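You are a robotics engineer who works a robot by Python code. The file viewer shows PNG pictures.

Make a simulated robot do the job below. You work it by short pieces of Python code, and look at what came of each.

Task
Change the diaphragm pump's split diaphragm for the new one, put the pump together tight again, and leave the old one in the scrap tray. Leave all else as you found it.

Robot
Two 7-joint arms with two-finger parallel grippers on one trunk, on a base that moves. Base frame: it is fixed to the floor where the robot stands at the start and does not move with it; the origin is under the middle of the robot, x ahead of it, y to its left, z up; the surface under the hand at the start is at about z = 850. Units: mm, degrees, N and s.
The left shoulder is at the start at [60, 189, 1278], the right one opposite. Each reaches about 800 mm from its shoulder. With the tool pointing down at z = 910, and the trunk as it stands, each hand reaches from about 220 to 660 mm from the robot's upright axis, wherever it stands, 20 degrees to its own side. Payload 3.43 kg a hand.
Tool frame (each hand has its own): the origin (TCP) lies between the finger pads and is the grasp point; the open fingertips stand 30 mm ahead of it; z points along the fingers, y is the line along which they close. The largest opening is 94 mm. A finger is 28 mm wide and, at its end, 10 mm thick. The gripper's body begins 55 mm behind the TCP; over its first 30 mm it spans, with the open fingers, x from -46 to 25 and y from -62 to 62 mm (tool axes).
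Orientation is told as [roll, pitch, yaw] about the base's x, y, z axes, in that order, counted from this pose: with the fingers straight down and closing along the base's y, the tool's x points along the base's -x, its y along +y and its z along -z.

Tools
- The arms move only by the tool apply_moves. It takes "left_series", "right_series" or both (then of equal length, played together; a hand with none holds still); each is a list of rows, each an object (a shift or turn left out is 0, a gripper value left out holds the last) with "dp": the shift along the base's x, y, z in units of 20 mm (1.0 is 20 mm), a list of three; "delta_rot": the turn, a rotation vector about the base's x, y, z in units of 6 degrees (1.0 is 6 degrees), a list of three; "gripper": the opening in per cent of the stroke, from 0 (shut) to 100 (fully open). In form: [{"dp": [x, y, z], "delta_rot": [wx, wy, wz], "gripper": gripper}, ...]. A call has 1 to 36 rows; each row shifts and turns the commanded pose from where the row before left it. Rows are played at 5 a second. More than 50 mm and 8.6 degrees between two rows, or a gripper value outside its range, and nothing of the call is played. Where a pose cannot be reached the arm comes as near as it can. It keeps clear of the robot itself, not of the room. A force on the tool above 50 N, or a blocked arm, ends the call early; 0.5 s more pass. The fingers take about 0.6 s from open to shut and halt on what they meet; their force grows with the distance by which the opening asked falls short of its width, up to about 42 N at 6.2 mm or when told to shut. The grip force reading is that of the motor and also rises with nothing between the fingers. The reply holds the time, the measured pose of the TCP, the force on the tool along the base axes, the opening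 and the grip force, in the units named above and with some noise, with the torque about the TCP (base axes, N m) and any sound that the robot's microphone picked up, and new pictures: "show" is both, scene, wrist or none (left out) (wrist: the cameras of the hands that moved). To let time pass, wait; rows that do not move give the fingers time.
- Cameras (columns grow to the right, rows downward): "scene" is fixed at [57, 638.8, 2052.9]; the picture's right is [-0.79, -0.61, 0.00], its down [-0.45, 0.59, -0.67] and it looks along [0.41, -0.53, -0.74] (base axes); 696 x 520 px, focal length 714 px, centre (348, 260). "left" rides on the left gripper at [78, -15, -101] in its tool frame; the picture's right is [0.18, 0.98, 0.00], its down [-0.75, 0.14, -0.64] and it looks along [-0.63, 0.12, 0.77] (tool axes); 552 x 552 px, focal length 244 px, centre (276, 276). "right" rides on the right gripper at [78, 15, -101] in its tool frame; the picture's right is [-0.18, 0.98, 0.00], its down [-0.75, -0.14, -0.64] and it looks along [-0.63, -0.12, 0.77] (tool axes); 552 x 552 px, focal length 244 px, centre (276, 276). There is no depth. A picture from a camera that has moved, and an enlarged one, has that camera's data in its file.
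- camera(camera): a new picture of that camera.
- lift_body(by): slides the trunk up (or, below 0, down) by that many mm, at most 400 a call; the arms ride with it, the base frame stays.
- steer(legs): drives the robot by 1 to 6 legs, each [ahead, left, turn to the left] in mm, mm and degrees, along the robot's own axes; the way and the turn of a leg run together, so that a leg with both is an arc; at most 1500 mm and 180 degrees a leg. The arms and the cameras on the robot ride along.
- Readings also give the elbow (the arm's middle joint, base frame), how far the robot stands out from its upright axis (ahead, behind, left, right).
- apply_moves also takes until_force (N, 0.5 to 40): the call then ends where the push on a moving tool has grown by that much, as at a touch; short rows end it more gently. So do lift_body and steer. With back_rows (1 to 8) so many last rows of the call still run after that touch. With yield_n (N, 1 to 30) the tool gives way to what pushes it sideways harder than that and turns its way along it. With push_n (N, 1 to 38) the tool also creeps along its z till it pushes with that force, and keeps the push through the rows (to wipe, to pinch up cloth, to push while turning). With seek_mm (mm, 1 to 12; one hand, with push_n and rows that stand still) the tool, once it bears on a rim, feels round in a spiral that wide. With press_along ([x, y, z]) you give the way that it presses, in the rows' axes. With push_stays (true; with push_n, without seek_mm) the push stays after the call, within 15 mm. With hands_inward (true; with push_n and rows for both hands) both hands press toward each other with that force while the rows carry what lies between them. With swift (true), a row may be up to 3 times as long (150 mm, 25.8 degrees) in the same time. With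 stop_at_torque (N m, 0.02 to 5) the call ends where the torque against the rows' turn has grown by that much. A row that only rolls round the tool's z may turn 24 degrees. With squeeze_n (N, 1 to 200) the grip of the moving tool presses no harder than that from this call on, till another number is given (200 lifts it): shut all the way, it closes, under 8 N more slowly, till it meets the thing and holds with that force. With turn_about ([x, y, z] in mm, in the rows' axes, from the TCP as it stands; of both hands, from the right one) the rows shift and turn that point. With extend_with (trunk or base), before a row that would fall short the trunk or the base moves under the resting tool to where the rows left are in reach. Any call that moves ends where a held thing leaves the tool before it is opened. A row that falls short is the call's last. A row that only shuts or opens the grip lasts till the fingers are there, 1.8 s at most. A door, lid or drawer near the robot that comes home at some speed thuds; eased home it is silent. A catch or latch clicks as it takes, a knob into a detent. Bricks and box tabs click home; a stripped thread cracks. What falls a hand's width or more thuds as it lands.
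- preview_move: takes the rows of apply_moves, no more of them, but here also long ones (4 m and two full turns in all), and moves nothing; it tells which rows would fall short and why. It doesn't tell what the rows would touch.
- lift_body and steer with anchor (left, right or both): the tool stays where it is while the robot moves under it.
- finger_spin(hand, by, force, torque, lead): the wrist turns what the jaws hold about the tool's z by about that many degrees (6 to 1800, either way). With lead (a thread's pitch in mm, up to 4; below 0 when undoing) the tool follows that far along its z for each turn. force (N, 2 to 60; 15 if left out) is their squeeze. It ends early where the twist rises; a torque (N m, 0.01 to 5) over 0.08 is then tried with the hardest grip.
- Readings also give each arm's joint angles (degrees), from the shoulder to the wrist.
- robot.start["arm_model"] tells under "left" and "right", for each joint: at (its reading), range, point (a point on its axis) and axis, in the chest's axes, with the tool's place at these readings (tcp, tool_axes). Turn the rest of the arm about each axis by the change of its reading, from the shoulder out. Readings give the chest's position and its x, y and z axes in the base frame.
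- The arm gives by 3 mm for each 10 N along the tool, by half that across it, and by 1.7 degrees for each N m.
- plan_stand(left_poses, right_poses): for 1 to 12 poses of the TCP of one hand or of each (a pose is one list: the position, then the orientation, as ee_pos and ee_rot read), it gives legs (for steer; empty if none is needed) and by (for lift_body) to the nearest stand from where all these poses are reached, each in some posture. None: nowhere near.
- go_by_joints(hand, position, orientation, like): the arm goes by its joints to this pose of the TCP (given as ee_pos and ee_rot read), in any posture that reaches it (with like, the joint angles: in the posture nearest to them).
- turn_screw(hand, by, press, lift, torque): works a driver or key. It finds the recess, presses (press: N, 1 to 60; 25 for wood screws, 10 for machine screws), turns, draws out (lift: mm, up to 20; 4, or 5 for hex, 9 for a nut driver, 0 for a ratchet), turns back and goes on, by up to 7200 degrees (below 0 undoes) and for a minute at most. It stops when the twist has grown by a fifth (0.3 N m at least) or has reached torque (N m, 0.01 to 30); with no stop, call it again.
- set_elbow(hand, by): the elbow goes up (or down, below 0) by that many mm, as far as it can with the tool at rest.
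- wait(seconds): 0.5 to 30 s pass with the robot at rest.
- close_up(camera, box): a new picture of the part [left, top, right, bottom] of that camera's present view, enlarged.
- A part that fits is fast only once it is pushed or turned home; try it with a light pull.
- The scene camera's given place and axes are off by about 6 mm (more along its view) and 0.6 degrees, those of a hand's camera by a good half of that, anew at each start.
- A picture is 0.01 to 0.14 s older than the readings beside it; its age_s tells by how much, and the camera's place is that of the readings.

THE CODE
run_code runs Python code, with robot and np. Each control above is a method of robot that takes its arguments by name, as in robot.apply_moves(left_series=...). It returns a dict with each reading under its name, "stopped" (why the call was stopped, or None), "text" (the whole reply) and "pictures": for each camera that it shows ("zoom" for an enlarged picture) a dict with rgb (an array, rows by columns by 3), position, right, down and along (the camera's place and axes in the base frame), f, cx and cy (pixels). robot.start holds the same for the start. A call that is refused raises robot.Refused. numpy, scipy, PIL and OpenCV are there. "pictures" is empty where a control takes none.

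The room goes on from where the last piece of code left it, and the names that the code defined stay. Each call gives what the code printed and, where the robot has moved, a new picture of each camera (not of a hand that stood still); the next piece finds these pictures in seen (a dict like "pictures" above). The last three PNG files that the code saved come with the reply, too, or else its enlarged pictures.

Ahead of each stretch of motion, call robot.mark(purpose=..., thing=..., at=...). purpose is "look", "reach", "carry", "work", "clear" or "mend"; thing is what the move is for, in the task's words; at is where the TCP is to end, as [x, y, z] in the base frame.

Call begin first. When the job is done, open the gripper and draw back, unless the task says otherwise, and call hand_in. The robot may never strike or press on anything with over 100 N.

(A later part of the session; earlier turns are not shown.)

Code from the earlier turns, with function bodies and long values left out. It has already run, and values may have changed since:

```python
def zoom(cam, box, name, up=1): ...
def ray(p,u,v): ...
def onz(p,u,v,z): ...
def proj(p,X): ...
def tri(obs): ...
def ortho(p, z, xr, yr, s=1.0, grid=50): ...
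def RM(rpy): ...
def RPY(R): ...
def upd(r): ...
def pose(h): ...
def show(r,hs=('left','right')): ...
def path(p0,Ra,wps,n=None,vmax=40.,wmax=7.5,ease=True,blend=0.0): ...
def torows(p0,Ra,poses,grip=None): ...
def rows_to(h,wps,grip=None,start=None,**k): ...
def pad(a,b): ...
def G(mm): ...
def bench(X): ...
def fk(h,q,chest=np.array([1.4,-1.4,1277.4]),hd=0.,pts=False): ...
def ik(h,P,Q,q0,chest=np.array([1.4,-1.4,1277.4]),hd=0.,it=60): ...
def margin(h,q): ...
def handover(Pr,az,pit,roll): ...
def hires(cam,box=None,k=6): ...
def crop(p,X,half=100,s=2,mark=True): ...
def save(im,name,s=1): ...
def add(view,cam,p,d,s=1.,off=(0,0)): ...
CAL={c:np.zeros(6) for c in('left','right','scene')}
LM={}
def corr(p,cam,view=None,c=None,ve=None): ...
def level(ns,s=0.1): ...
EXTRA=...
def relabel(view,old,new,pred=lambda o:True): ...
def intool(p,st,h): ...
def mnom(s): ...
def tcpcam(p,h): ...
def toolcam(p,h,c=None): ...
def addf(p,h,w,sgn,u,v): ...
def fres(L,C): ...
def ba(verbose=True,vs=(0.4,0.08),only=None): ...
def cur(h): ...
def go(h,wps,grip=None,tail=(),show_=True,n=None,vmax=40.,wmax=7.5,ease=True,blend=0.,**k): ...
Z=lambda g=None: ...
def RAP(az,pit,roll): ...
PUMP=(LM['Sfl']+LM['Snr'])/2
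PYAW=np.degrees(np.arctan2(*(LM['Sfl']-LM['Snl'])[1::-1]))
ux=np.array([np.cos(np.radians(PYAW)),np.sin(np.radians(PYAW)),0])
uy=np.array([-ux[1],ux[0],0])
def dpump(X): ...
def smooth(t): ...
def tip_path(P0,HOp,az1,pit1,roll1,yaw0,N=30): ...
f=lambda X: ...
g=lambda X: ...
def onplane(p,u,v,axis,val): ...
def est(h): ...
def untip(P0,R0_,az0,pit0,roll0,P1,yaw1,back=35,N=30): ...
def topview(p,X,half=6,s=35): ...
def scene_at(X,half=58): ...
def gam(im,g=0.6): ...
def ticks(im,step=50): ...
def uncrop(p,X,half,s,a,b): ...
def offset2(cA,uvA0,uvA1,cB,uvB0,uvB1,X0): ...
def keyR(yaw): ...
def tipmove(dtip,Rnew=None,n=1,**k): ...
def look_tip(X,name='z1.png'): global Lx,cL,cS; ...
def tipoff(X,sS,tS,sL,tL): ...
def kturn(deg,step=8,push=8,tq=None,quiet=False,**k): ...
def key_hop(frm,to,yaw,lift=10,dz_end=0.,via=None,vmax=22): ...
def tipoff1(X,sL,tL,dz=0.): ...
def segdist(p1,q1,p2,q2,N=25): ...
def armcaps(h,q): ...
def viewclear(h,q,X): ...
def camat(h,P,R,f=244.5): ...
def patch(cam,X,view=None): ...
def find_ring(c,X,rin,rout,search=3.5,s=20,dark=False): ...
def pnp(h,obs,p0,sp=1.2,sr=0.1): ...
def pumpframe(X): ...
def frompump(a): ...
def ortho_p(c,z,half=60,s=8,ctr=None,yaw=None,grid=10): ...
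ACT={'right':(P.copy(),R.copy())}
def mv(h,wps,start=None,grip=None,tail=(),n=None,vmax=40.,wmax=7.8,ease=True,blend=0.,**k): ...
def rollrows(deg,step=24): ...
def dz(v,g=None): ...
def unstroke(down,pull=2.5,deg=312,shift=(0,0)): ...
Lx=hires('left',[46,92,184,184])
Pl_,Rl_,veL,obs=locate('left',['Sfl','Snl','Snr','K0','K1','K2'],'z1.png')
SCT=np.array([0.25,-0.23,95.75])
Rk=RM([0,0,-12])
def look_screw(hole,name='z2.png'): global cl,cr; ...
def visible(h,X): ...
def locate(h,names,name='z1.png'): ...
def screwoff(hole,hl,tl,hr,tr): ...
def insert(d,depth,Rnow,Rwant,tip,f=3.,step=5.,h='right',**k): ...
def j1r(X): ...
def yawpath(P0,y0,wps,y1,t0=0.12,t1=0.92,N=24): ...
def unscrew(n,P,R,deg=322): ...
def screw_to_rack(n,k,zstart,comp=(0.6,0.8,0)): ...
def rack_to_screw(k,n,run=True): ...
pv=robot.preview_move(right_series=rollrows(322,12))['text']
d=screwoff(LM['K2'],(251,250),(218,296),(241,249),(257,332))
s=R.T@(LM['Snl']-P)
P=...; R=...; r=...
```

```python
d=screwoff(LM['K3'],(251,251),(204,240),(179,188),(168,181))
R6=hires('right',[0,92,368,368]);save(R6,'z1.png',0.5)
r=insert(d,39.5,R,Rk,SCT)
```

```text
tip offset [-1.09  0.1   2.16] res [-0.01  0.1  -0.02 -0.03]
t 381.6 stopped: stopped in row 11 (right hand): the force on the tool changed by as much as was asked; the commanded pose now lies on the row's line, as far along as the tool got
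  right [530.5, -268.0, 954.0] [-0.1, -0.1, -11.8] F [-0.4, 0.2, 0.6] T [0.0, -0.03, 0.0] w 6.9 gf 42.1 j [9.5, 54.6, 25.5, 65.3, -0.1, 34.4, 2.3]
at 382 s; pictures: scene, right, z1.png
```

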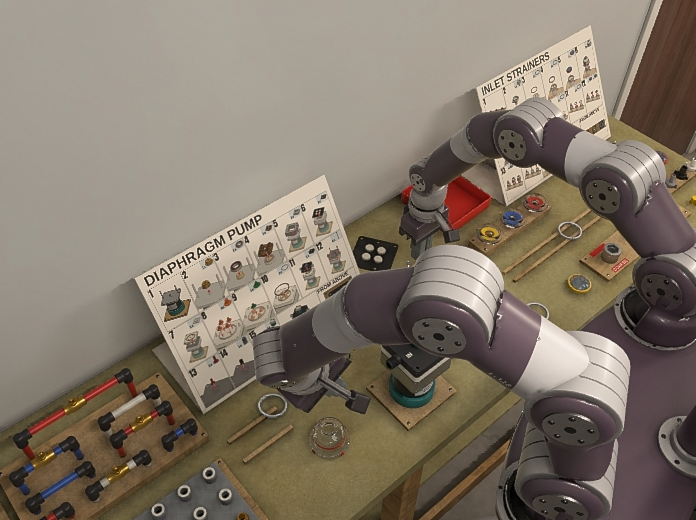

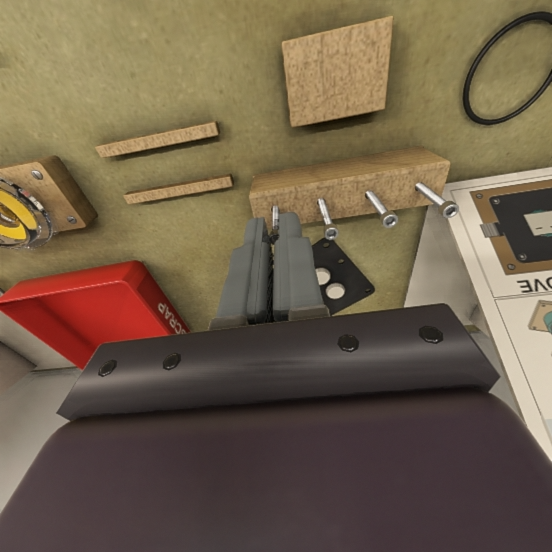

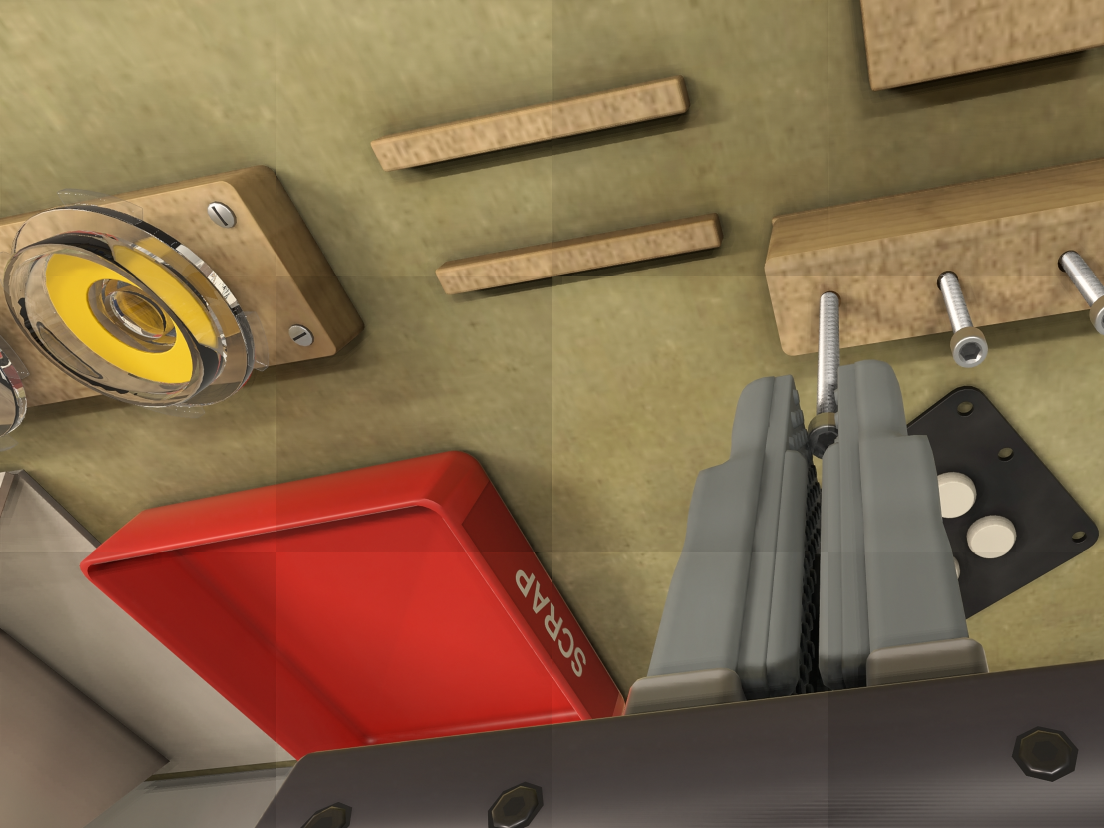

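```python
cl=corr(Lx,'left',ve=veL)
print([ (z,proj(cl,frompump([15,17,z])).round()) for z in(1056.3,1046,1044,1042,1040)])
P0=LM['K3']*[1,1,0]+[0,0,953]
robot.mark(purpose='clear',thing='head screw in the rack',at=(P0+[0,0,30]).tolist())
r=upd(robot.apply_moves(right_series=[Z(G(16))]))
RP=RM([0,0,PYAW]);tg=PUMP+[0,0,1108]
w=[(P0+[0,0,35],Rk),(P0*[1,1,0]*0.45+PUMP*0.55+[0,0,1105],RP),(tg+[5,-10,14],RP),(tg,RP)]
ps=path(P0,Rk,w,vmax=32,blend=0.7);print([round(min(dpump(q+Q@np.array([a,b,30])) for a in(-14,14) for b in(-35,-25,25,35))) for q,Q in ps])
g=[G(16),G(16)]+list(np.linspace(G(16),G(50),5))+[G(50)]*30
robot.mark(purpose='reach',thing='pump head',at=(PUMP+[0,0,1074]).tolist())
r=upd(robot.apply_moves(right_series=torows(P0,Rk,ps,g[:len(ps)])+[Z()]));show(r,('right',))
P,R,ve,obs=locate('right',['Hnr','Hnl','Hfr','Hfl'])
```

```text
[(1056.3, array([522., 368.])), (1046, array([573., 356.])), (1044, array([583., 353.])), (1042, array([593., 351.])), (1040, array([602., 349.]))]
[184, 174, 150, 125, 100, 76, 61, 56, 36, 21, 24, 22, 14]
t 386.0 stopped: None
  right [382.3, -21.9, 1108.9] [0.1, 0.1, -12.6] F [0.1, 1.0, -0.7] T [0.0, 0.01, 0.01] w 50.0 gf 0.1 j [-27.2, 14.8, 31.3, 99.2, 0.2, 34.6, 39.5]
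located [ 383.83  -23.22 1106.27] [ -0.13   0.16 -12.32] ve [ 0.28  0.45  0.71  0.02 -0.   -0.24] res [ -0.6   0.8   1.5  -0.1   0.7   1.8  -2.1 -20.8] readings [ 382.67  -22.53 1107.73]
at 386 s; pictures: scene, right, z1.png
```

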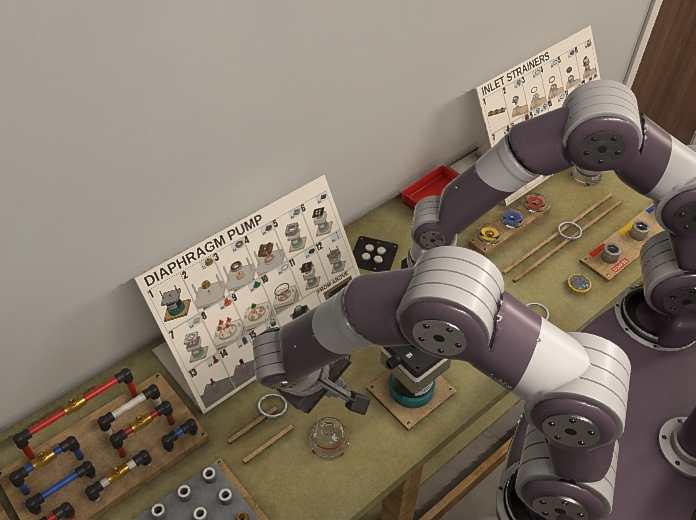

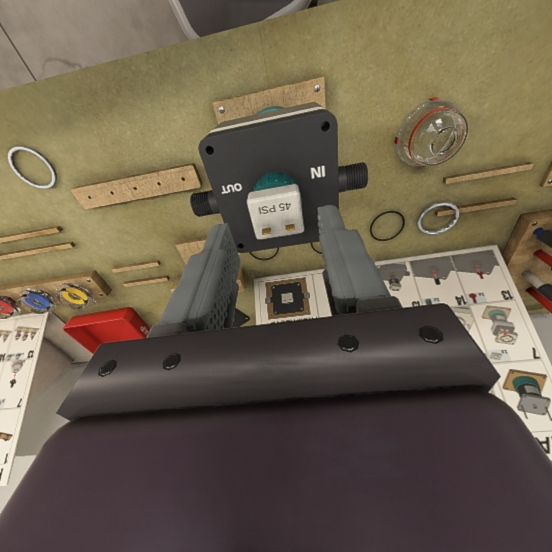

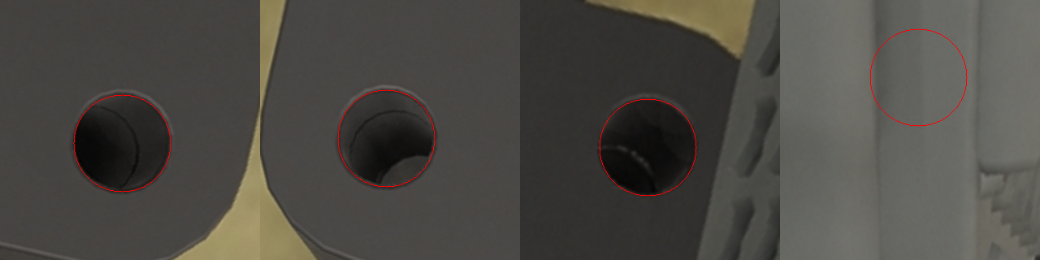

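```python
P,R,ve,obs=locate('right',['Hnr','Hnl','Hfr','T0','T2','T4'])
ACT['right']=(P,R)
HEADGRIP=PUMP+[0,0,1073.6]
r=mv('right',[(HEADGRIP+[0,0,18],RP),(HEADGRIP,RP)],vmax=14,tail=[Z(0)])
RH0=hires('right',[184,92,368,276])
P,R,ve,obs=locate('right',['Hnr','Hnl','T0','T2','T4'],'z2.png');RH0['ve']=ve
HEADPOSE=(P.copy(),R.copy())
```

```text
located [ 383.82  -23.49 1106.96] [  0.08   0.25 -12.43] ve [-0.16  1.24  0.24  0.15  0.08 -0.03] res [-0.2  1.3 -1.1 -1.1  1.4  1.   1.5 -0.6  0.1 -0.5 -0.9 -0.4] readings [ 382.67  -22.53 1107.73]
t 388.1 stopped: None
  right [382.1, -20.5, 1075.5] [-0.1, -0.1, -12.6] F [0.4, -0.9, -0.6] T [0.01, 0.02, -0.01] w 32.6 gf 42.0 j [-27.7, 18.3, 33.8, 98.2, -0.5, 29.5, 40.5]
located [ 381.98  -22.6  1073.8 ] [ -0.17  -0.15 -12.42] ve [0.14 0.44 0.45 0.13 0.09 0.04] res [-0.2  1.5 -0.2 -0.7  2.  -0.5  0.3 -0.2 -0.9 -0.2] readings [ 381.79  -21.62 1074.77]
at 388 s; pictures: scene, right, z1.png, z2.png
```

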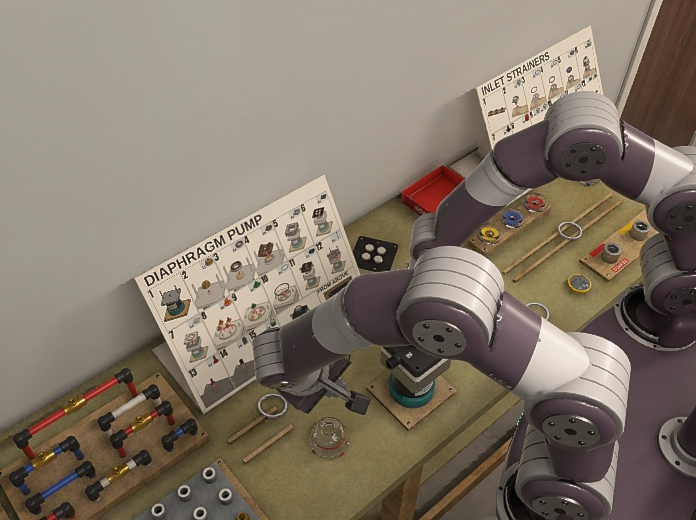

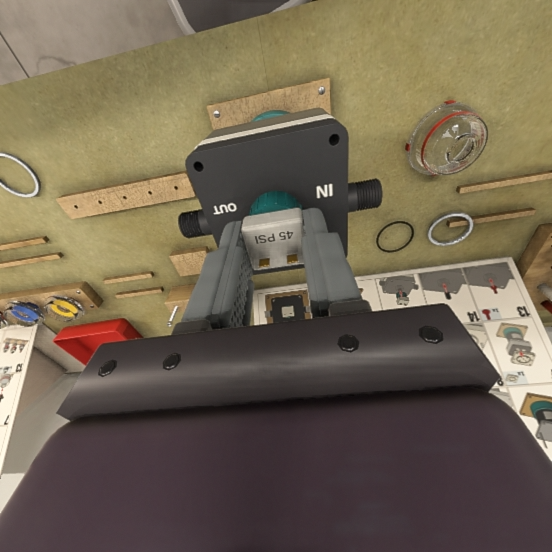

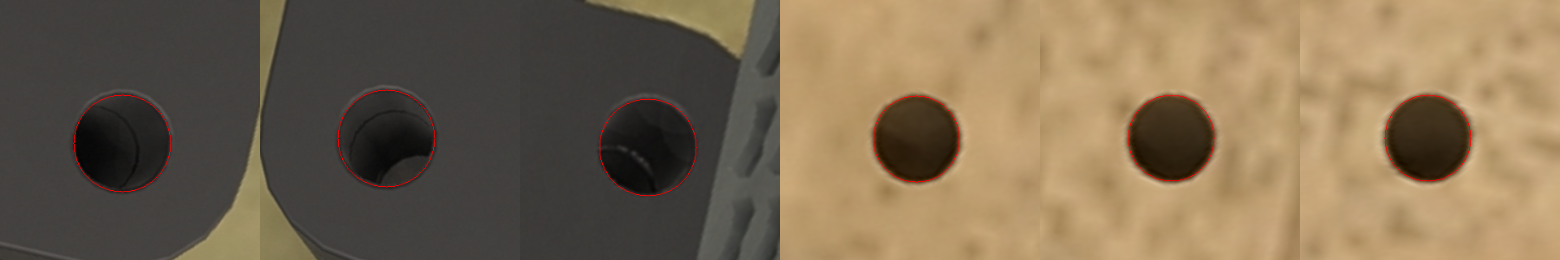

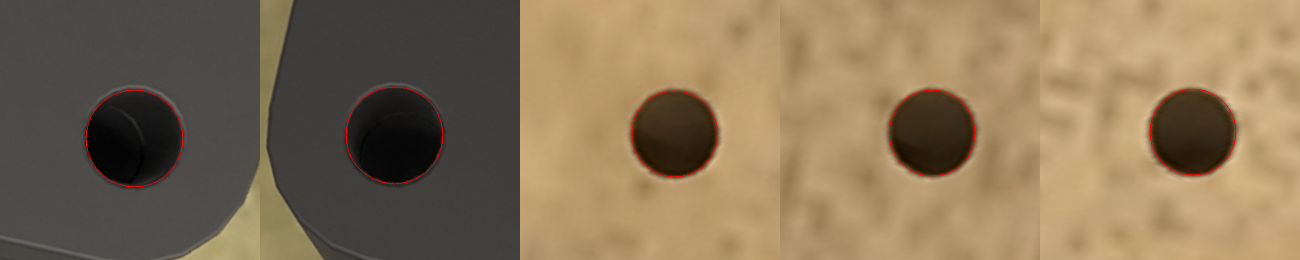

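```python
LREF=hires('left',[70,30,254,214])
robot.mark(purpose='carry',thing='pump head',at=[286,-186,930])
r=upd(robot.apply_moves(right_series=[dz(2),dz(3),dz(5),dz(5),dz(5),dz(5),dz(5),dz(5),dz(5),Z(),Z()],until_force=15));show(r,('right',));print(r['text'])
ACT['right']=(HEADGRIP+[0,0,40],RP)
Lx=hires('left',[70,30,254,214]);save(LREF,'z1.png',0.9);save(Lx,'z2.png',0.9)
```

```text
t 390.5 stopped: None
  right [381.5, -20.1, 1115.6] [-0.1, -0.1, -12.6] F [-0.2, -0.3, -0.7] T [-0.01, -0.01, 0.02] w 32.6 gf 41.7 j [-27.7, 13.9, 30.8, 99.5, -0.4, 35.5, 40.5]
t: 390.5
left_ee_pos: [404.1, 199.1, 1139.8]
left_ee_rot: [-27.9, -3.9, -7.6]
left_force: [0.3, -0.8, 0.7]
left_mean force: [-0.25, 0.32, -0.38]
left_wrist_torque: [0.01, -0.04, 0.01]
left_width: 3.0
left_finger_force: 41.8
left_joint angles: [17.3, 9.6, 38.5, 94.4, 34.7, 52.1, -51.2]
left_elbow: [219.4, 238.1, 1516.0]
right_ee_pos: [381.5, -20.1, 1115.6]
right_ee_rot: [-0.1, -0.1, -12.6]
right_force: [-0.2, -0.3, -0.7]
right_mean force: [0.02, 0.08, -1.76]
right_wrist_torque: [-0.01, -0.01, 0.02]
right_width: 32.6
right_finger_force: 41.7
right_joint angles: [-27.7, 13.9, 30.8, 99.5, -0.4, 35.5, 40.5]
right_elbow: [212.6, -109.0, 1521.9]
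right joints allow a turn about the tool's z of: [130.0, -210.0]
trunk travel left (down, up): [-850.0, 140.0]
robot x, y, heading: [1.9, -3.3, -0.2]
stands out: [459.0, 230.0, 358.0, 276.0]
chest position: [2.1, 0.6, 1278.2]
chest axes: [[1.0, 0.0, -0.0015], [0.0, 1.0, -0.0007], [0.0015, 0.0007, 1.0]]
at 391 s; pictures: scene, right, z1.png, z2.png
```

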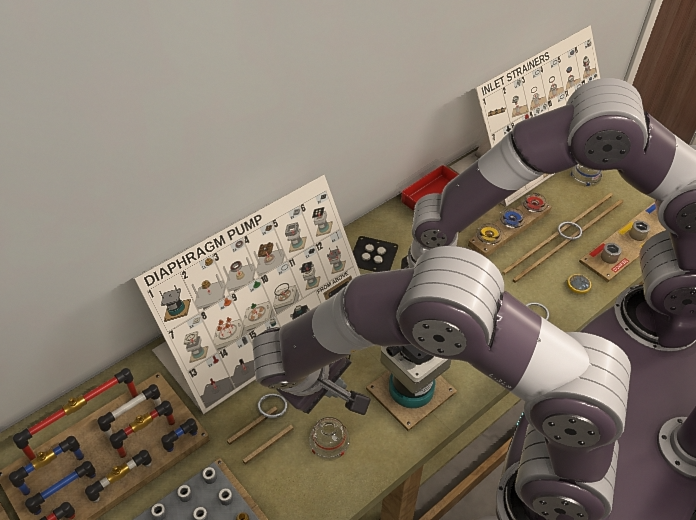

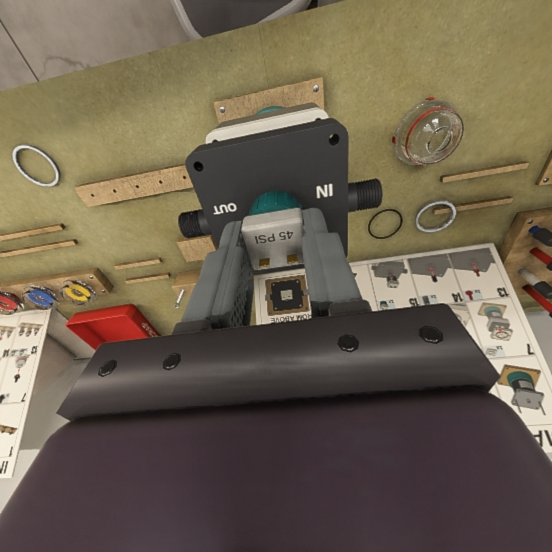

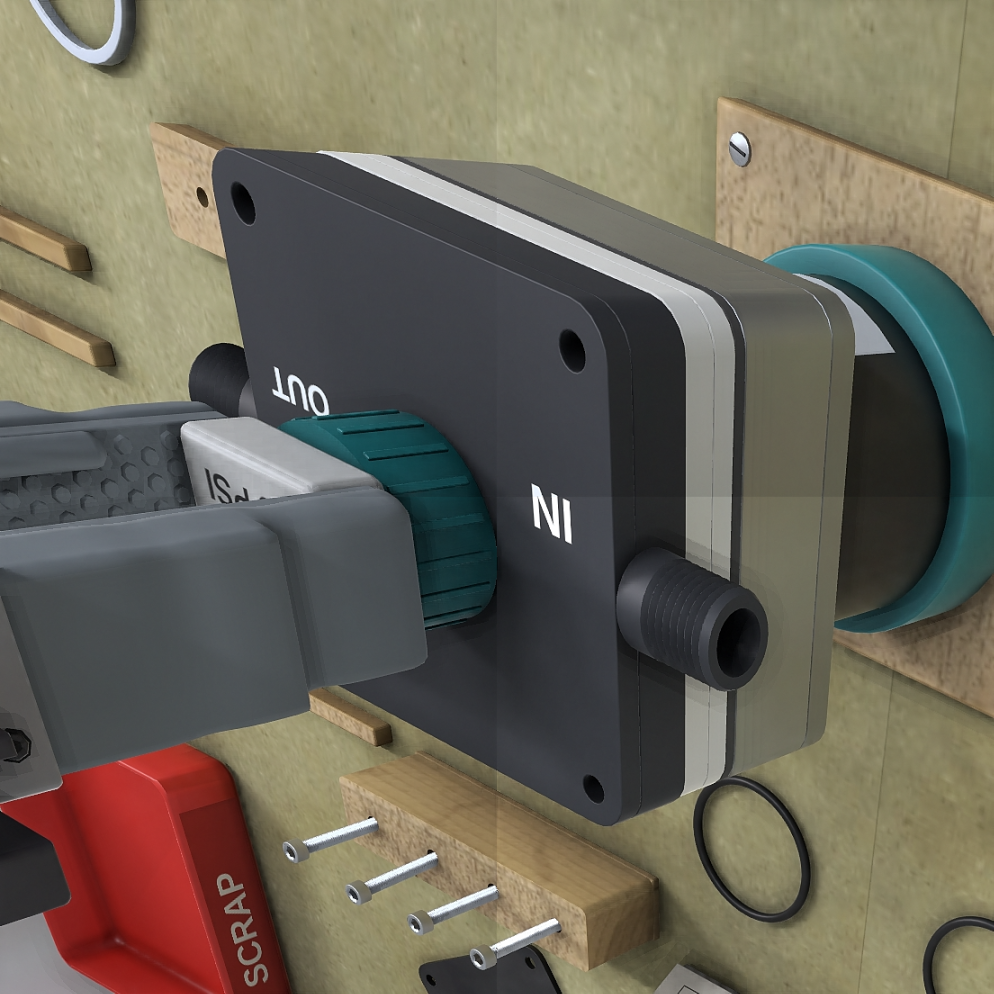

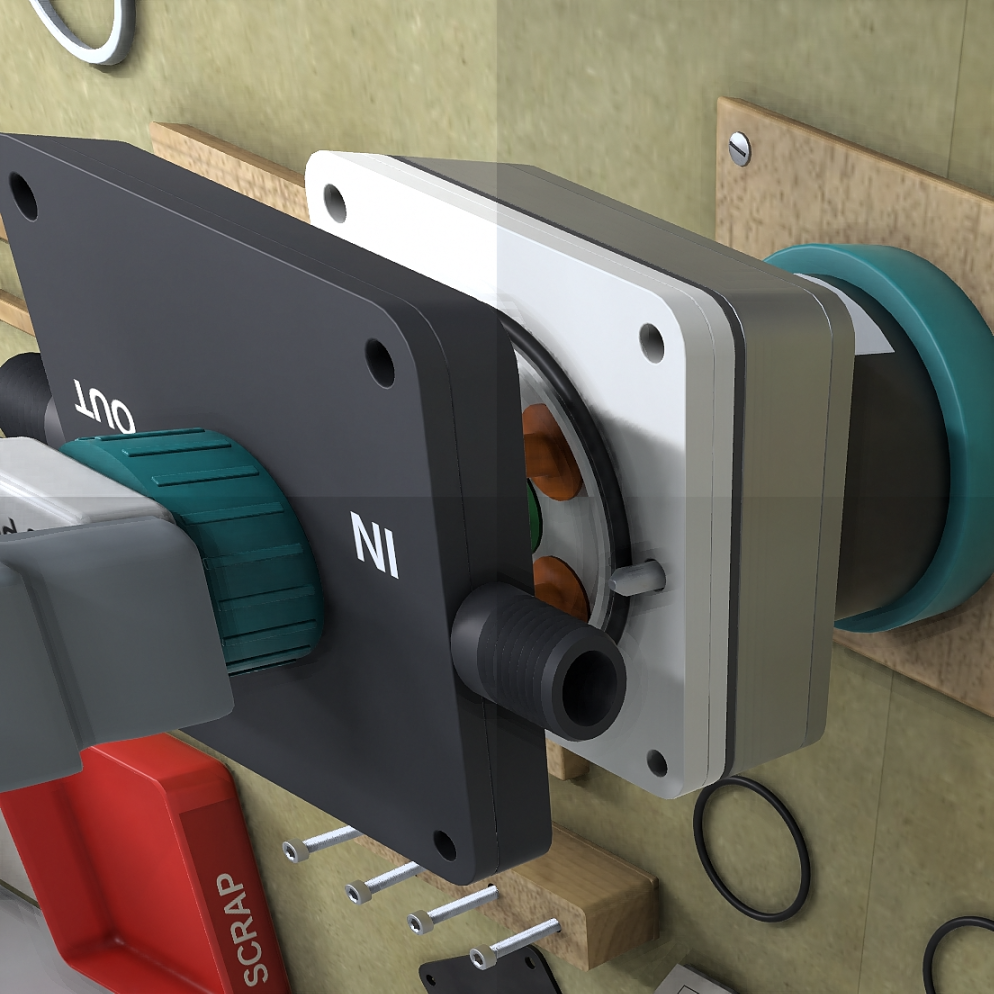

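```python
cl=corr(LREF,'left',ve=veL)
def onpl(c,u,v,n,val):
    o,d=ray(c,u,v);t=(val-(o-PUMP)@n)/(d@n);return pumpframe(o+d*t)
for nm,u in(('head top',614),('line',632),('head bottom',686),('line',712),('plate bottom',734),('dia bottom',745),('housing bottom',824),('flange bottom',845)):
    print(nm,onpl(cl,u/.9,480/.9,uy,48))
print('pin base',pumpframe(onz(cl,653/.9,577/.9,997.5)),'pin tip',onpl(cl,611/.9,584/.9,uy,38))
HEADSET=319*ux-120*uy
print(HEADSET)
```

```text
head top [ -22.11   48.   1014.8 ]
line [ -21.66   48.   1010.19]
head bottom [-20.23  48.   995.54]
line [-19.49  48.   988.01]
plate bottom [-18.84  48.   981.38]
dia bottom [-18.51  48.   977.97]
housing bottom [-15.92  48.   951.43]
flange bottom [-15.16  48.   943.71]
pin base [ -0.33  41.05 997.5 ] pin tip [   0.77   38.   1006.21]
[ 285.52 -186.11    0.  ]
at 391 s; pictures: none, as the robot has not moved
```

```python
P0=ACT['right'][0];tg=HEADSET+[0,0,926.1]
w=[(P0+(tg-P0)*[0.72,0.72,0]+[0,0,-5],RP),(tg+[0,0,90],RP),(tg+[0,0,9],RP)]
ps=path(P0,RP,w,vmax=30,blend=0.8)
print([round(min(dpump(q+RP@np.array([a,b,76])) for a,b in((48,48),(-48,48),(10,72),(-10,72),(0,48)))) for q,Q in ps])
rows=torows(P0,RP,ps);pv=robot.preview_move(right_series=rows)['text'];print(pv)
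if pv.startswith('every'):
    r=upd(robot.apply_moves(right_series=rows));show(r,('right',))
    r=upd(robot.apply_moves(right_series=[dz(-4),dz(-3),dz(-2),dz(-2),dz(-2)],until_force=3.5));show(r,('right',))
    RH1=hires('right',[138,46,414,322]);save(RH1,'z1.png',0.6)
    Lx=hires('left',[70,30,254,214]);save(Lx,'z2.png',0.9);LVP=Lx
```

```text
[14, 0, 0, 1, 8, 17, 29, 45, 56, 61, 61, 61, 61]
every row is in reach
t 393.5 stopped: None
  right [282.9, -183.9, 937.7] [0.0, -0.1, -12.6] F [-0.2, -0.2, -2.1] T [-0.04, -0.03, 0.01] w 32.6 gf 41.6 j [-1.2, 20.3, 60.6, 105.5, 0.7, -6.7, 12.9]
t 395.1 stopped: stopped in row 5 (right hand): the force on the tool changed by as much as was asked; the commanded pose now lies on the row's line, as far along as the tool got
  right [284.8, -185.1, 924.8] [-0.1, -0.1, -12.6] F [-0.1, 0.8, -1.3] T [-0.06, 0.03, 0.0] w 32.6 gf 42.0 j [-1.1, 22.7, 61.2, 103.5, 1.1, -7.6, 12.5]
at 395 s; pictures: scene, right, z1.png, z2.png
```

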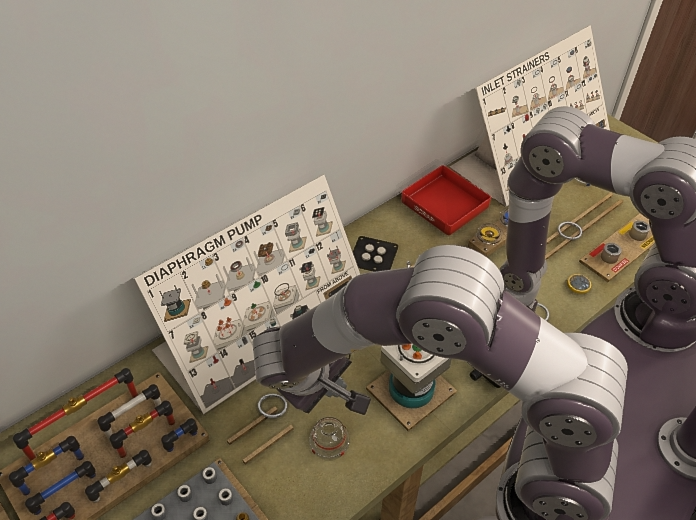

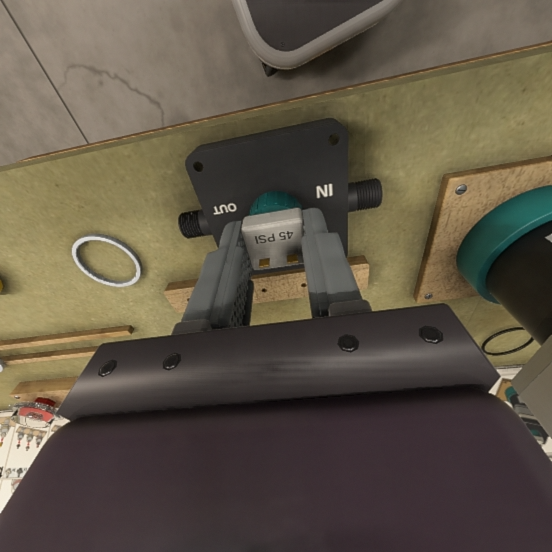

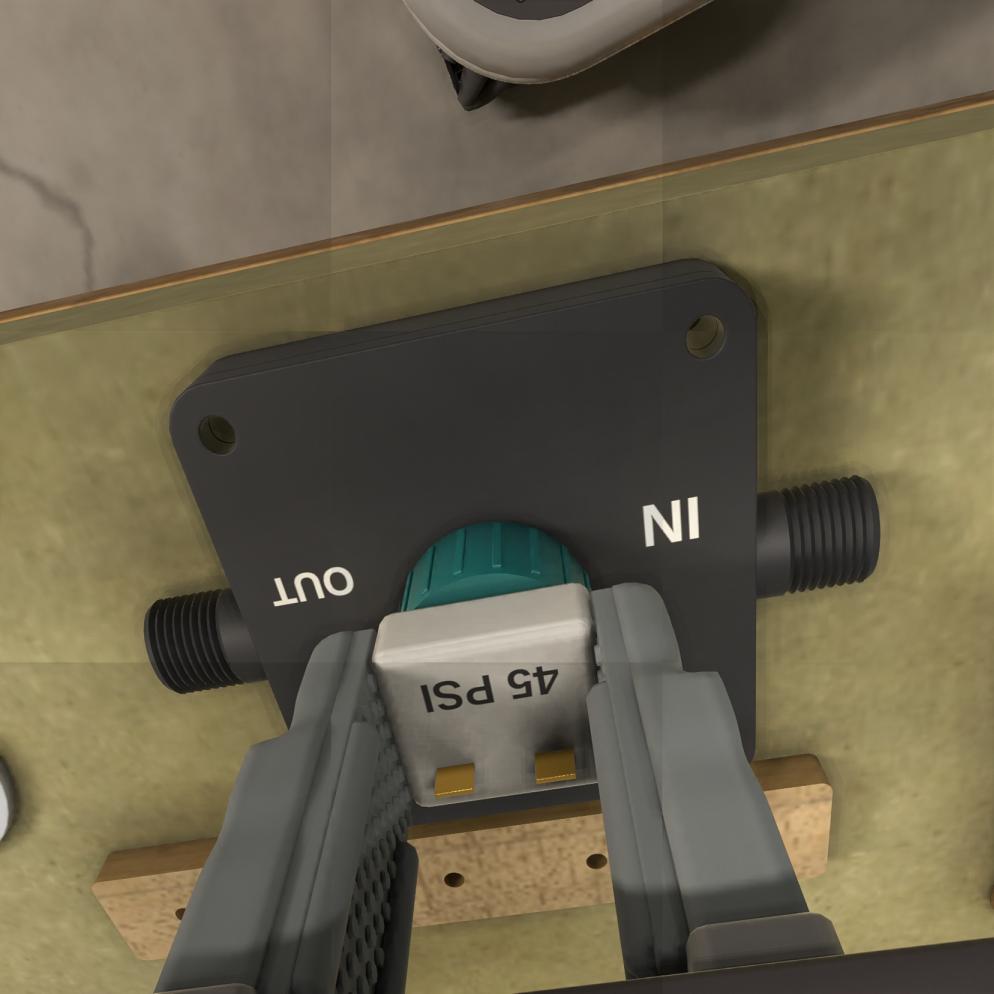

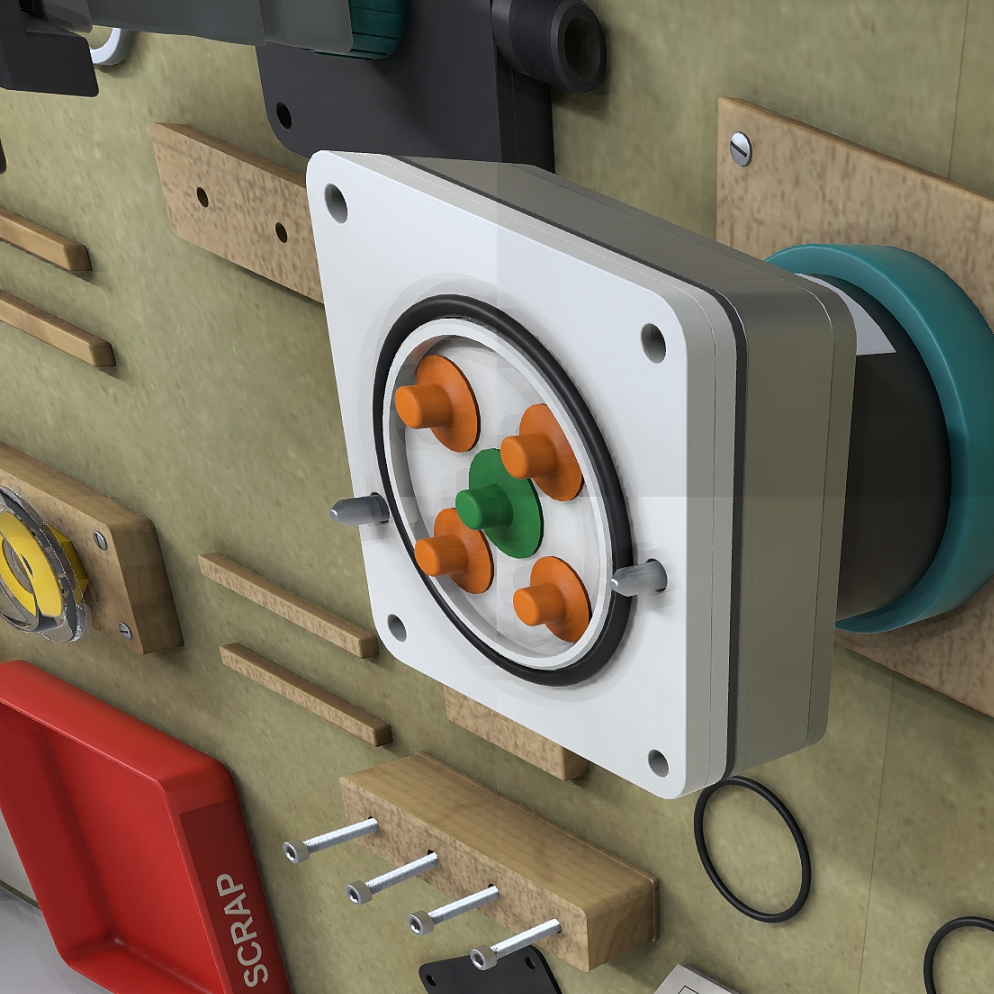

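```python
Ph,Rh,veh,obs=locate('right',['T1','T2','T3'],None)
HEADDOWN=HEADSET+[0,0,924.5]
robot.mark(purpose='clear',thing='pump head',at=(HEADDOWN+[0,0,45]).tolist())
r=upd(robot.apply_moves(right_series=[Z(G(50))]))
tg=PUMP+[0,0,1062]
w=[(HEADDOWN+[0,0,45],RP),(HEADDOWN+[15,20,120],RP),(tg+[-25,-40,12],RP),(tg,RP)]
ps=path(HEADDOWN,RP,w,vmax=32,blend=0.7)
print([pumpframe(q).round() for q,Q in ps])
g=[G(50)]*3+list(np.linspace(G(50),G(76),5))+[G(76)]*20
robot.mark(purpose='reach',thing='valve plate',at=(PUMP+[0,0,1030]).tolist())
r=upd(robot.apply_moves(right_series=torows(HEADDOWN,RP,ps,g[:len(ps)])+[Z()]));show(r,('right',))
RV=hires('right',[138,46,414,322]);save(RV,'z1.png',0.65)
```

```text
located [ 286.22 -185.82  924.17] [ -0.    -0.27 -12.45] ve [ 0.9  -0.11  1.6   0.02  0.04  0.12] res [  0.4   0.7  -1.5   1.7   1.1 -17.9] readings [ 284.89 -185.74  925.15]
[array([ -59., -180.,  941.]), array([ -58., -179.,  969.]), array([ -55., -172.,  998.]), array([ -51., -163., 1027.]), array([ -45., -145., 1046.]), array([ -37., -118., 1055.]), array([ -29.,  -89., 1062.]), array([ -20.,  -61., 1070.]), array([ -11.,  -32., 1070.]), array([  -4.,  -11., 1065.]), array([   0.,    0., 1062.])]
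t 398.3 stopped: None
  right [381.5, -21.7, 1063.3] [-0.1, 0.0, -12.7] F [0.0, -0.1, -1.0] T [0.01, 0.01, 0.02] w 75.6 gf 0.2 j [-27.6, 18.3, 35.5, 97.0, -0.4, 29.0, 40.5]
at 398 s; pictures: scene, right, z1.png
```

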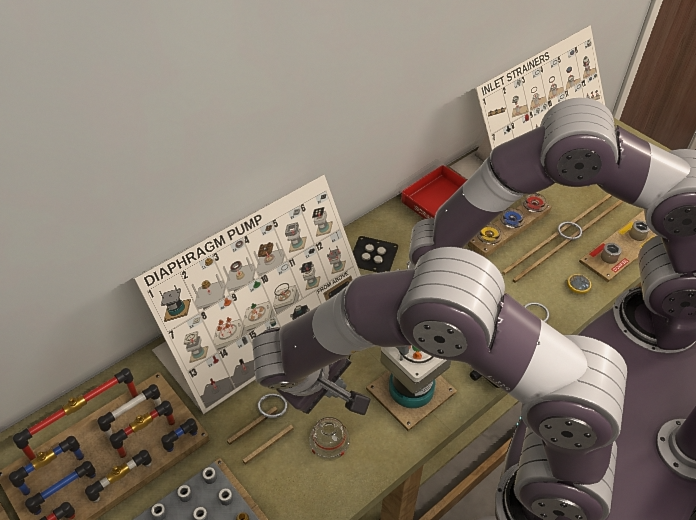

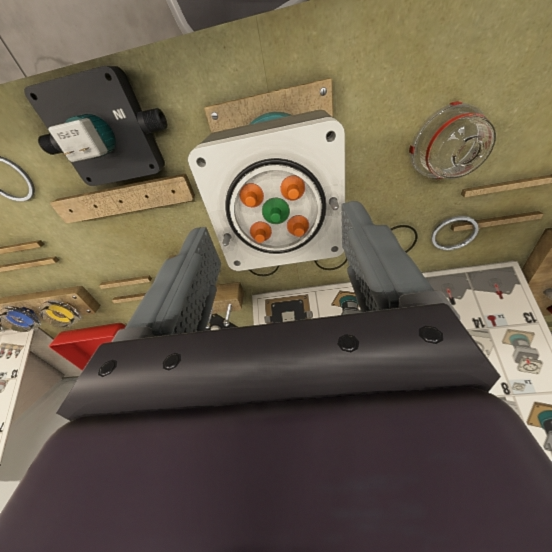

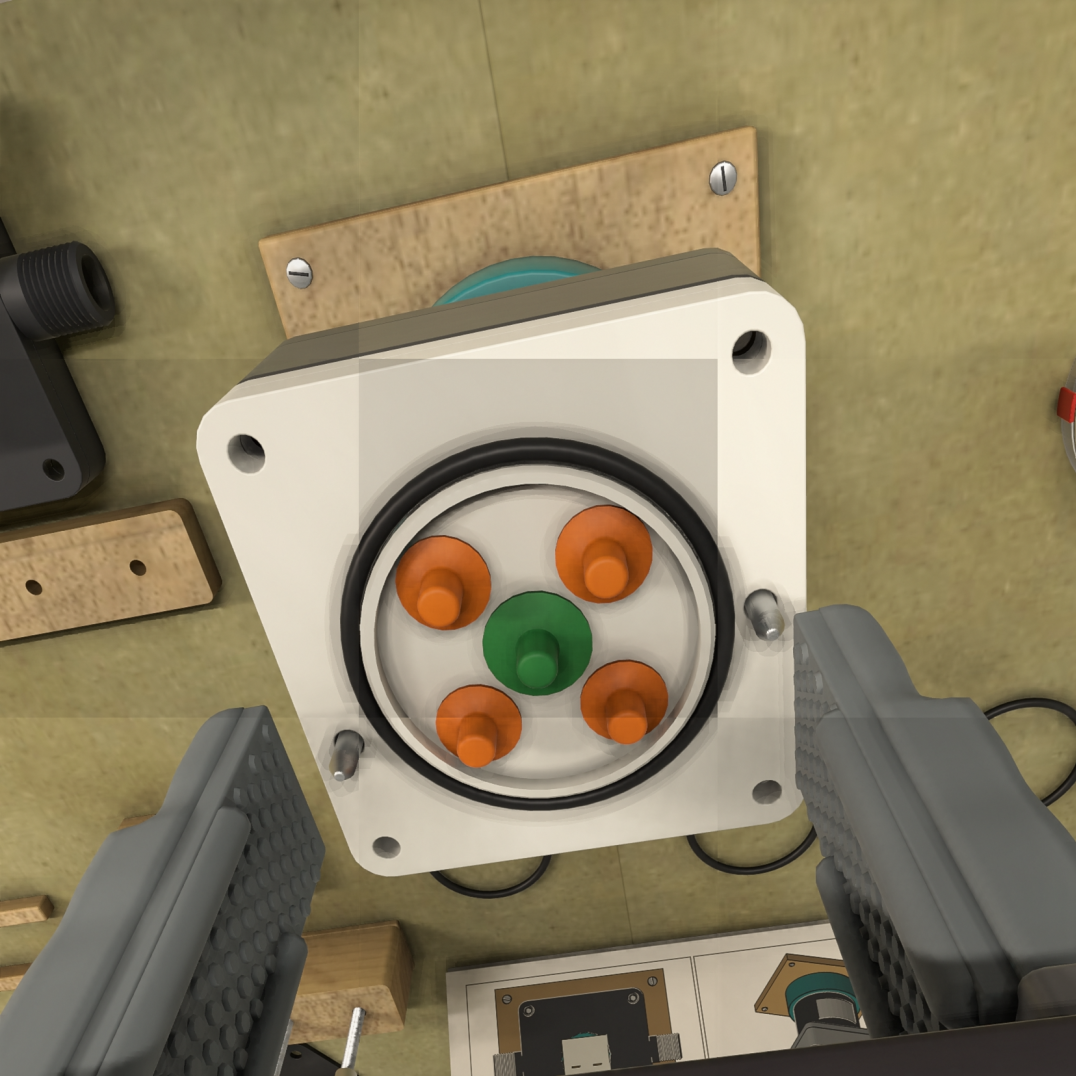

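```python
def pnp_pts(h,p,pts,s=1.,off=(0,0)):
    obs=[(p,(LM[n] if isinstance(n,str) else np.array(n)),(u+.5)/s+off[0],(v+.5)/s+off[1]) for n,(u,v) in pts]
    P,R,ve,res=pnp(h,obs,p);print(h,'pose',P,RPY(R),'res',res.round(1));return P,R,corr(p,h,ve=ve)
best=[]
for zp in(996,997.5,999):
    for n in('fr','fl','nl','nr'): LM['V'+n]=LM['S'+n]*[1,1,0]+[0,0,zp]
    print(zp)
    P,R,cV=pnp_pts('right',RV,[('Vnr',(246,453)),('Vnl',(751,352)),('Vfl',(767,791)),('Vfr',(386,847)),('Bnr',(299,272)),('Bnl',(722,178)),('T0',(137,567)),('T1',(33,587))],0.65)
    Pl_,Rl_,cLV=pnp_pts('left',LVP,[('Vnr',(335,203)),('Vnl',(653,342)),('Vfl',(658,763)),('Vfr',(397,628)),('Bnl',(739,148)),('T3',(281,232)),('T4',(203,196))],0.9)
```

```text
996
right pose [ 382.41  -22.05 1061.54] [ -0.28   0.03 -12.39] res [ 0.9  0.7 -1.1 -0.2 -0.6 -0.   1.2 -1.1 -1.2  0.3  4.9 -0.8  0.1  1.  -1.6  0.1]
left pose [ 405.82  201.32 1137.41] [-28.08  -4.19  -7.74] res [  1.1   1.7  -3.3  -1.3  -0.1  -2.9   2.1  -1.  381.6 148.8  -1.8  -0.5  -2.2   1.1]
997.5
right pose [ 382.45  -22.24 1062.89] [ -0.14   0.08 -12.41] res [ 0.4  1.2 -1.  -0.6 -0.2  0.   1.1 -0.  -1.4  0.5  1.6 -0.5  0.6  0.  -0.8 -0.7]
left pose [ 405.78  200.75 1139.4 ] [-27.91  -4.14  -7.73] res [  0.4   1.6  -2.7  -1.1  -0.   -2.6   1.1  -0.8 383.8 149.2  -0.6  -0.7  -1.4   0.8]
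999
right pose [ 382.55  -22.42 1064.13] [ -0.04   0.14 -12.4 ] res [-0.2  1.2 -0.4 -1.1  0.3  0.6  0.9  1.1 -1.   0.3 -0.7 -0.   1.4 -1.2  0.3 -1.9]
left pose [ 405.74  200.1  1141.4 ] [-27.73  -4.13  -7.74] res [ -0.5   1.5  -2.1  -1.    0.3  -2.3   0.3  -0.4 386.  148.9   0.3  -1.   -0.7   0.6]
at 398 s; pictures: none, as the robot has not moved
```

```python
LM0={k:v.copy() for k,v in LM.items()};CAL0={k:v.copy() for k,v in CAL.items()}
add('RV','right',RV,dict(Vnr=(246,453),Vnl=(751,352),Vfl=(767,791),Vfr=(386,847),Bnr=(299,272),Bnl=(722,178),T0=(137,567),T1=(33,587),PinL=(771,632),PinR=(339,775),Gtop=(537,669),Onr=(438,606),Onl=(605,575),Ofl=(627,725),Ofr=(476,749)),0.65)
add('LV','left',LVP,dict(Vnr=(335,203),Vnl=(653,342),Vfl=(658,763),Vfr=(397,628),Bnr=(739,148),T3=(281,232),T4=(203,196),PinL=(614,584),PinR=(334,512),Gtop=(468,509),Onr=(408,407),Onl=(513,457),Ofl=(526,606),Ofr=(427,556)),0.9)
EXTRA.append(level(['Vnr','Vnl','Vfl','Vfr']))
ba(vs=(0.9,0.1))
for n in('Vnr','Vnl','Vfl','Vfr','PinL','PinR','Gtop','Onr','Onl','Ofl','Ofr','Snr','Sfl'): print(n,pumpframe(LM[n]))
cV=corr(RV,'right','RV');cLV=corr(LVP,'left','LV')
save(np.hstack([ortho_p(cV,998,50,7),ortho_p(cLV,998,50,7)]),'z1.png')
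```

```text
rms 0.39321492855183116 cost 28.050069360499585
left [ 1.78  2.55  5.12 -0.04 -0.13 -0.27] +- [0.29 0.67 0.92 0.1  0.1  0.1 ]
right [-0.21  0.4   5.31  0.1  -0.13 -0.11] +- [0.31 0.68 0.87 0.11 0.11 0.1 ]
scene [  1.59   4.21 -12.35  -0.23   0.72  -0.14] +- [2.58 2.85 3.3  0.11 0.11 0.12]
  L0 [ 0.76 -0.2   0.13  0.03  0.05  0.09]
  L1 [-0.56 -0.45 -0.26  0.01 -0.04  0.01]
  LV [-0.35 -0.38  0.19 -0.01 -0.06 -0.05]
  R0 [ 0.23 -0.06 -0.49 -0.02 -0.    0.  ]
  R1 [ 1.02 -0.12 -0.02  0.01 -0.06 -0.05]
  RV [ 0.06  0.73  0.23  0.01  0.11 -0.02]
Bfl [444.01  21.28 859.28] +- [0.8 0.7 1.2]
Bfr [419.32 -87.96 859.3 ] +- [0.7 0.6 1.2]
Bnl [344.33  43.59 859.27] +- [0.7 0.6 1.2]
Bnr [319.69 -65.76 859.28] +- [0.7 0.6 1.2]
D0 [ 623.61 -318.79  852.32] +- [1.  1.  1.3]
D1 [ 596.23 -243.58  852.32] +- [0.9 0.8 1.3]
D3 [ 698.86 -291.33  852.31] +- [1.2 1.  1.3]
D4 [ 661.18 -305.04  852.33] +- [1.1 1.  1.3]
D5 [ 620.6  -234.54  852.31] +- [1.  0.8 1.3]
Gtop [ 382.1   -22.55 1007.82] +- [0.6 0.6 1. ]
K0 [ 549.38 -174.55  889.1 ] +- [0.8 0.7 1.2]
K1 [ 542.26 -205.82  889.1 ] +- [0.8 0.7 1.2]
K2 [ 535.32 -237.08  889.1 ] +- [0.8 0.8 1.2]
K3 [ 528.25 -268.36  889.1 ] +- [0.8 0.8 1.2]
Ofl [ 398.85  -11.89 1007.49] +- [0.7 0.6 1. ]
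Ofr [ 392.57  -39.28 1007.72] +- [0.6 0.6 1. ]
Onl [ 371.3    -5.87 1007.58] +- [0.6 0.6 1. ]
Onr [ 365.28  -33.31 1007.65] +- [0.6 0.6 1. ]
PinL [ 390.97   16.55 1008.58] +- [0.7 0.6 1. ]
PinR [ 386.92  -64.94 1008.96] +- [0.6 0.7 1.1]
Sfl [ 429.93    8.1  1022.11] +- [0.7 0.6 1.2]
Sfr [431.96 -76.58 985.32] +- [0.6 0.6 0.4]
Snl [ 351.7    25.48 1022.11] +- [0.6 0.6 1.2]
Snr [ 334.3   -52.73 1022.11] +- [0.6 0.6 1.2]
T0 [ 367.32 -155.09  861.1 ] +- [0.7 0.6 1.2]
T1 [ 359.4  -190.35  861.12] +- [0.7 0.6 1.2]
T2 [ 351.54 -225.51  861.1 ] +- [0.7 0.7 1.2]
T3 [ 343.54 -260.64  861.1 ] +- [0.7 0.8 1.2]
T4 [ 335.63 -295.82  861.09] +- [0.8 0.8 1.2]
Vfl [430.3    7.95 997.07] +- [0.7 0.6 1. ]
Vfr [412.67 -70.8  997.05] +- [0.7 0.7 1. ]
Vnl [351.7   25.51 997.04] +- [0.6 0.6 1. ]
Vnr [333.97 -53.07 997.06] +- [0.6 0.7 1. ]
four [ 465.58 -185.5   867.67] +- [0.7 0.7 1.3]
tip [ 478.41 -139.92  866.2 ] +- [0.7 0.7 1.2]
FC [14.13  0.85 29.6 ] +- [0.6 0.1 0.7]
Vnr [-40.62 -40.08 997.06]
Vnl [-40.3   40.47 997.04]
Vfl [ 40.24  40.31 997.07]
Vfr [ 40.05 -40.38 997.05]
PinL [  -0.02   40.21 1008.58]
PinR [  13.64  -40.23 1008.96]
Gtop [  -0.23    0.12 1007.82]
Onr [ -14.32  -14.02 1007.65]
Onl [ -14.37   14.07 1007.58]
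Ofl [  13.82   14.15 1007.49]
Ofr [  13.61  -13.95 1007.72]
Snr [ -40.37  -39.68 1022.11]
Sfl [  39.85   40.39 1022.11]
at 398 s; pictures: z1.png
```

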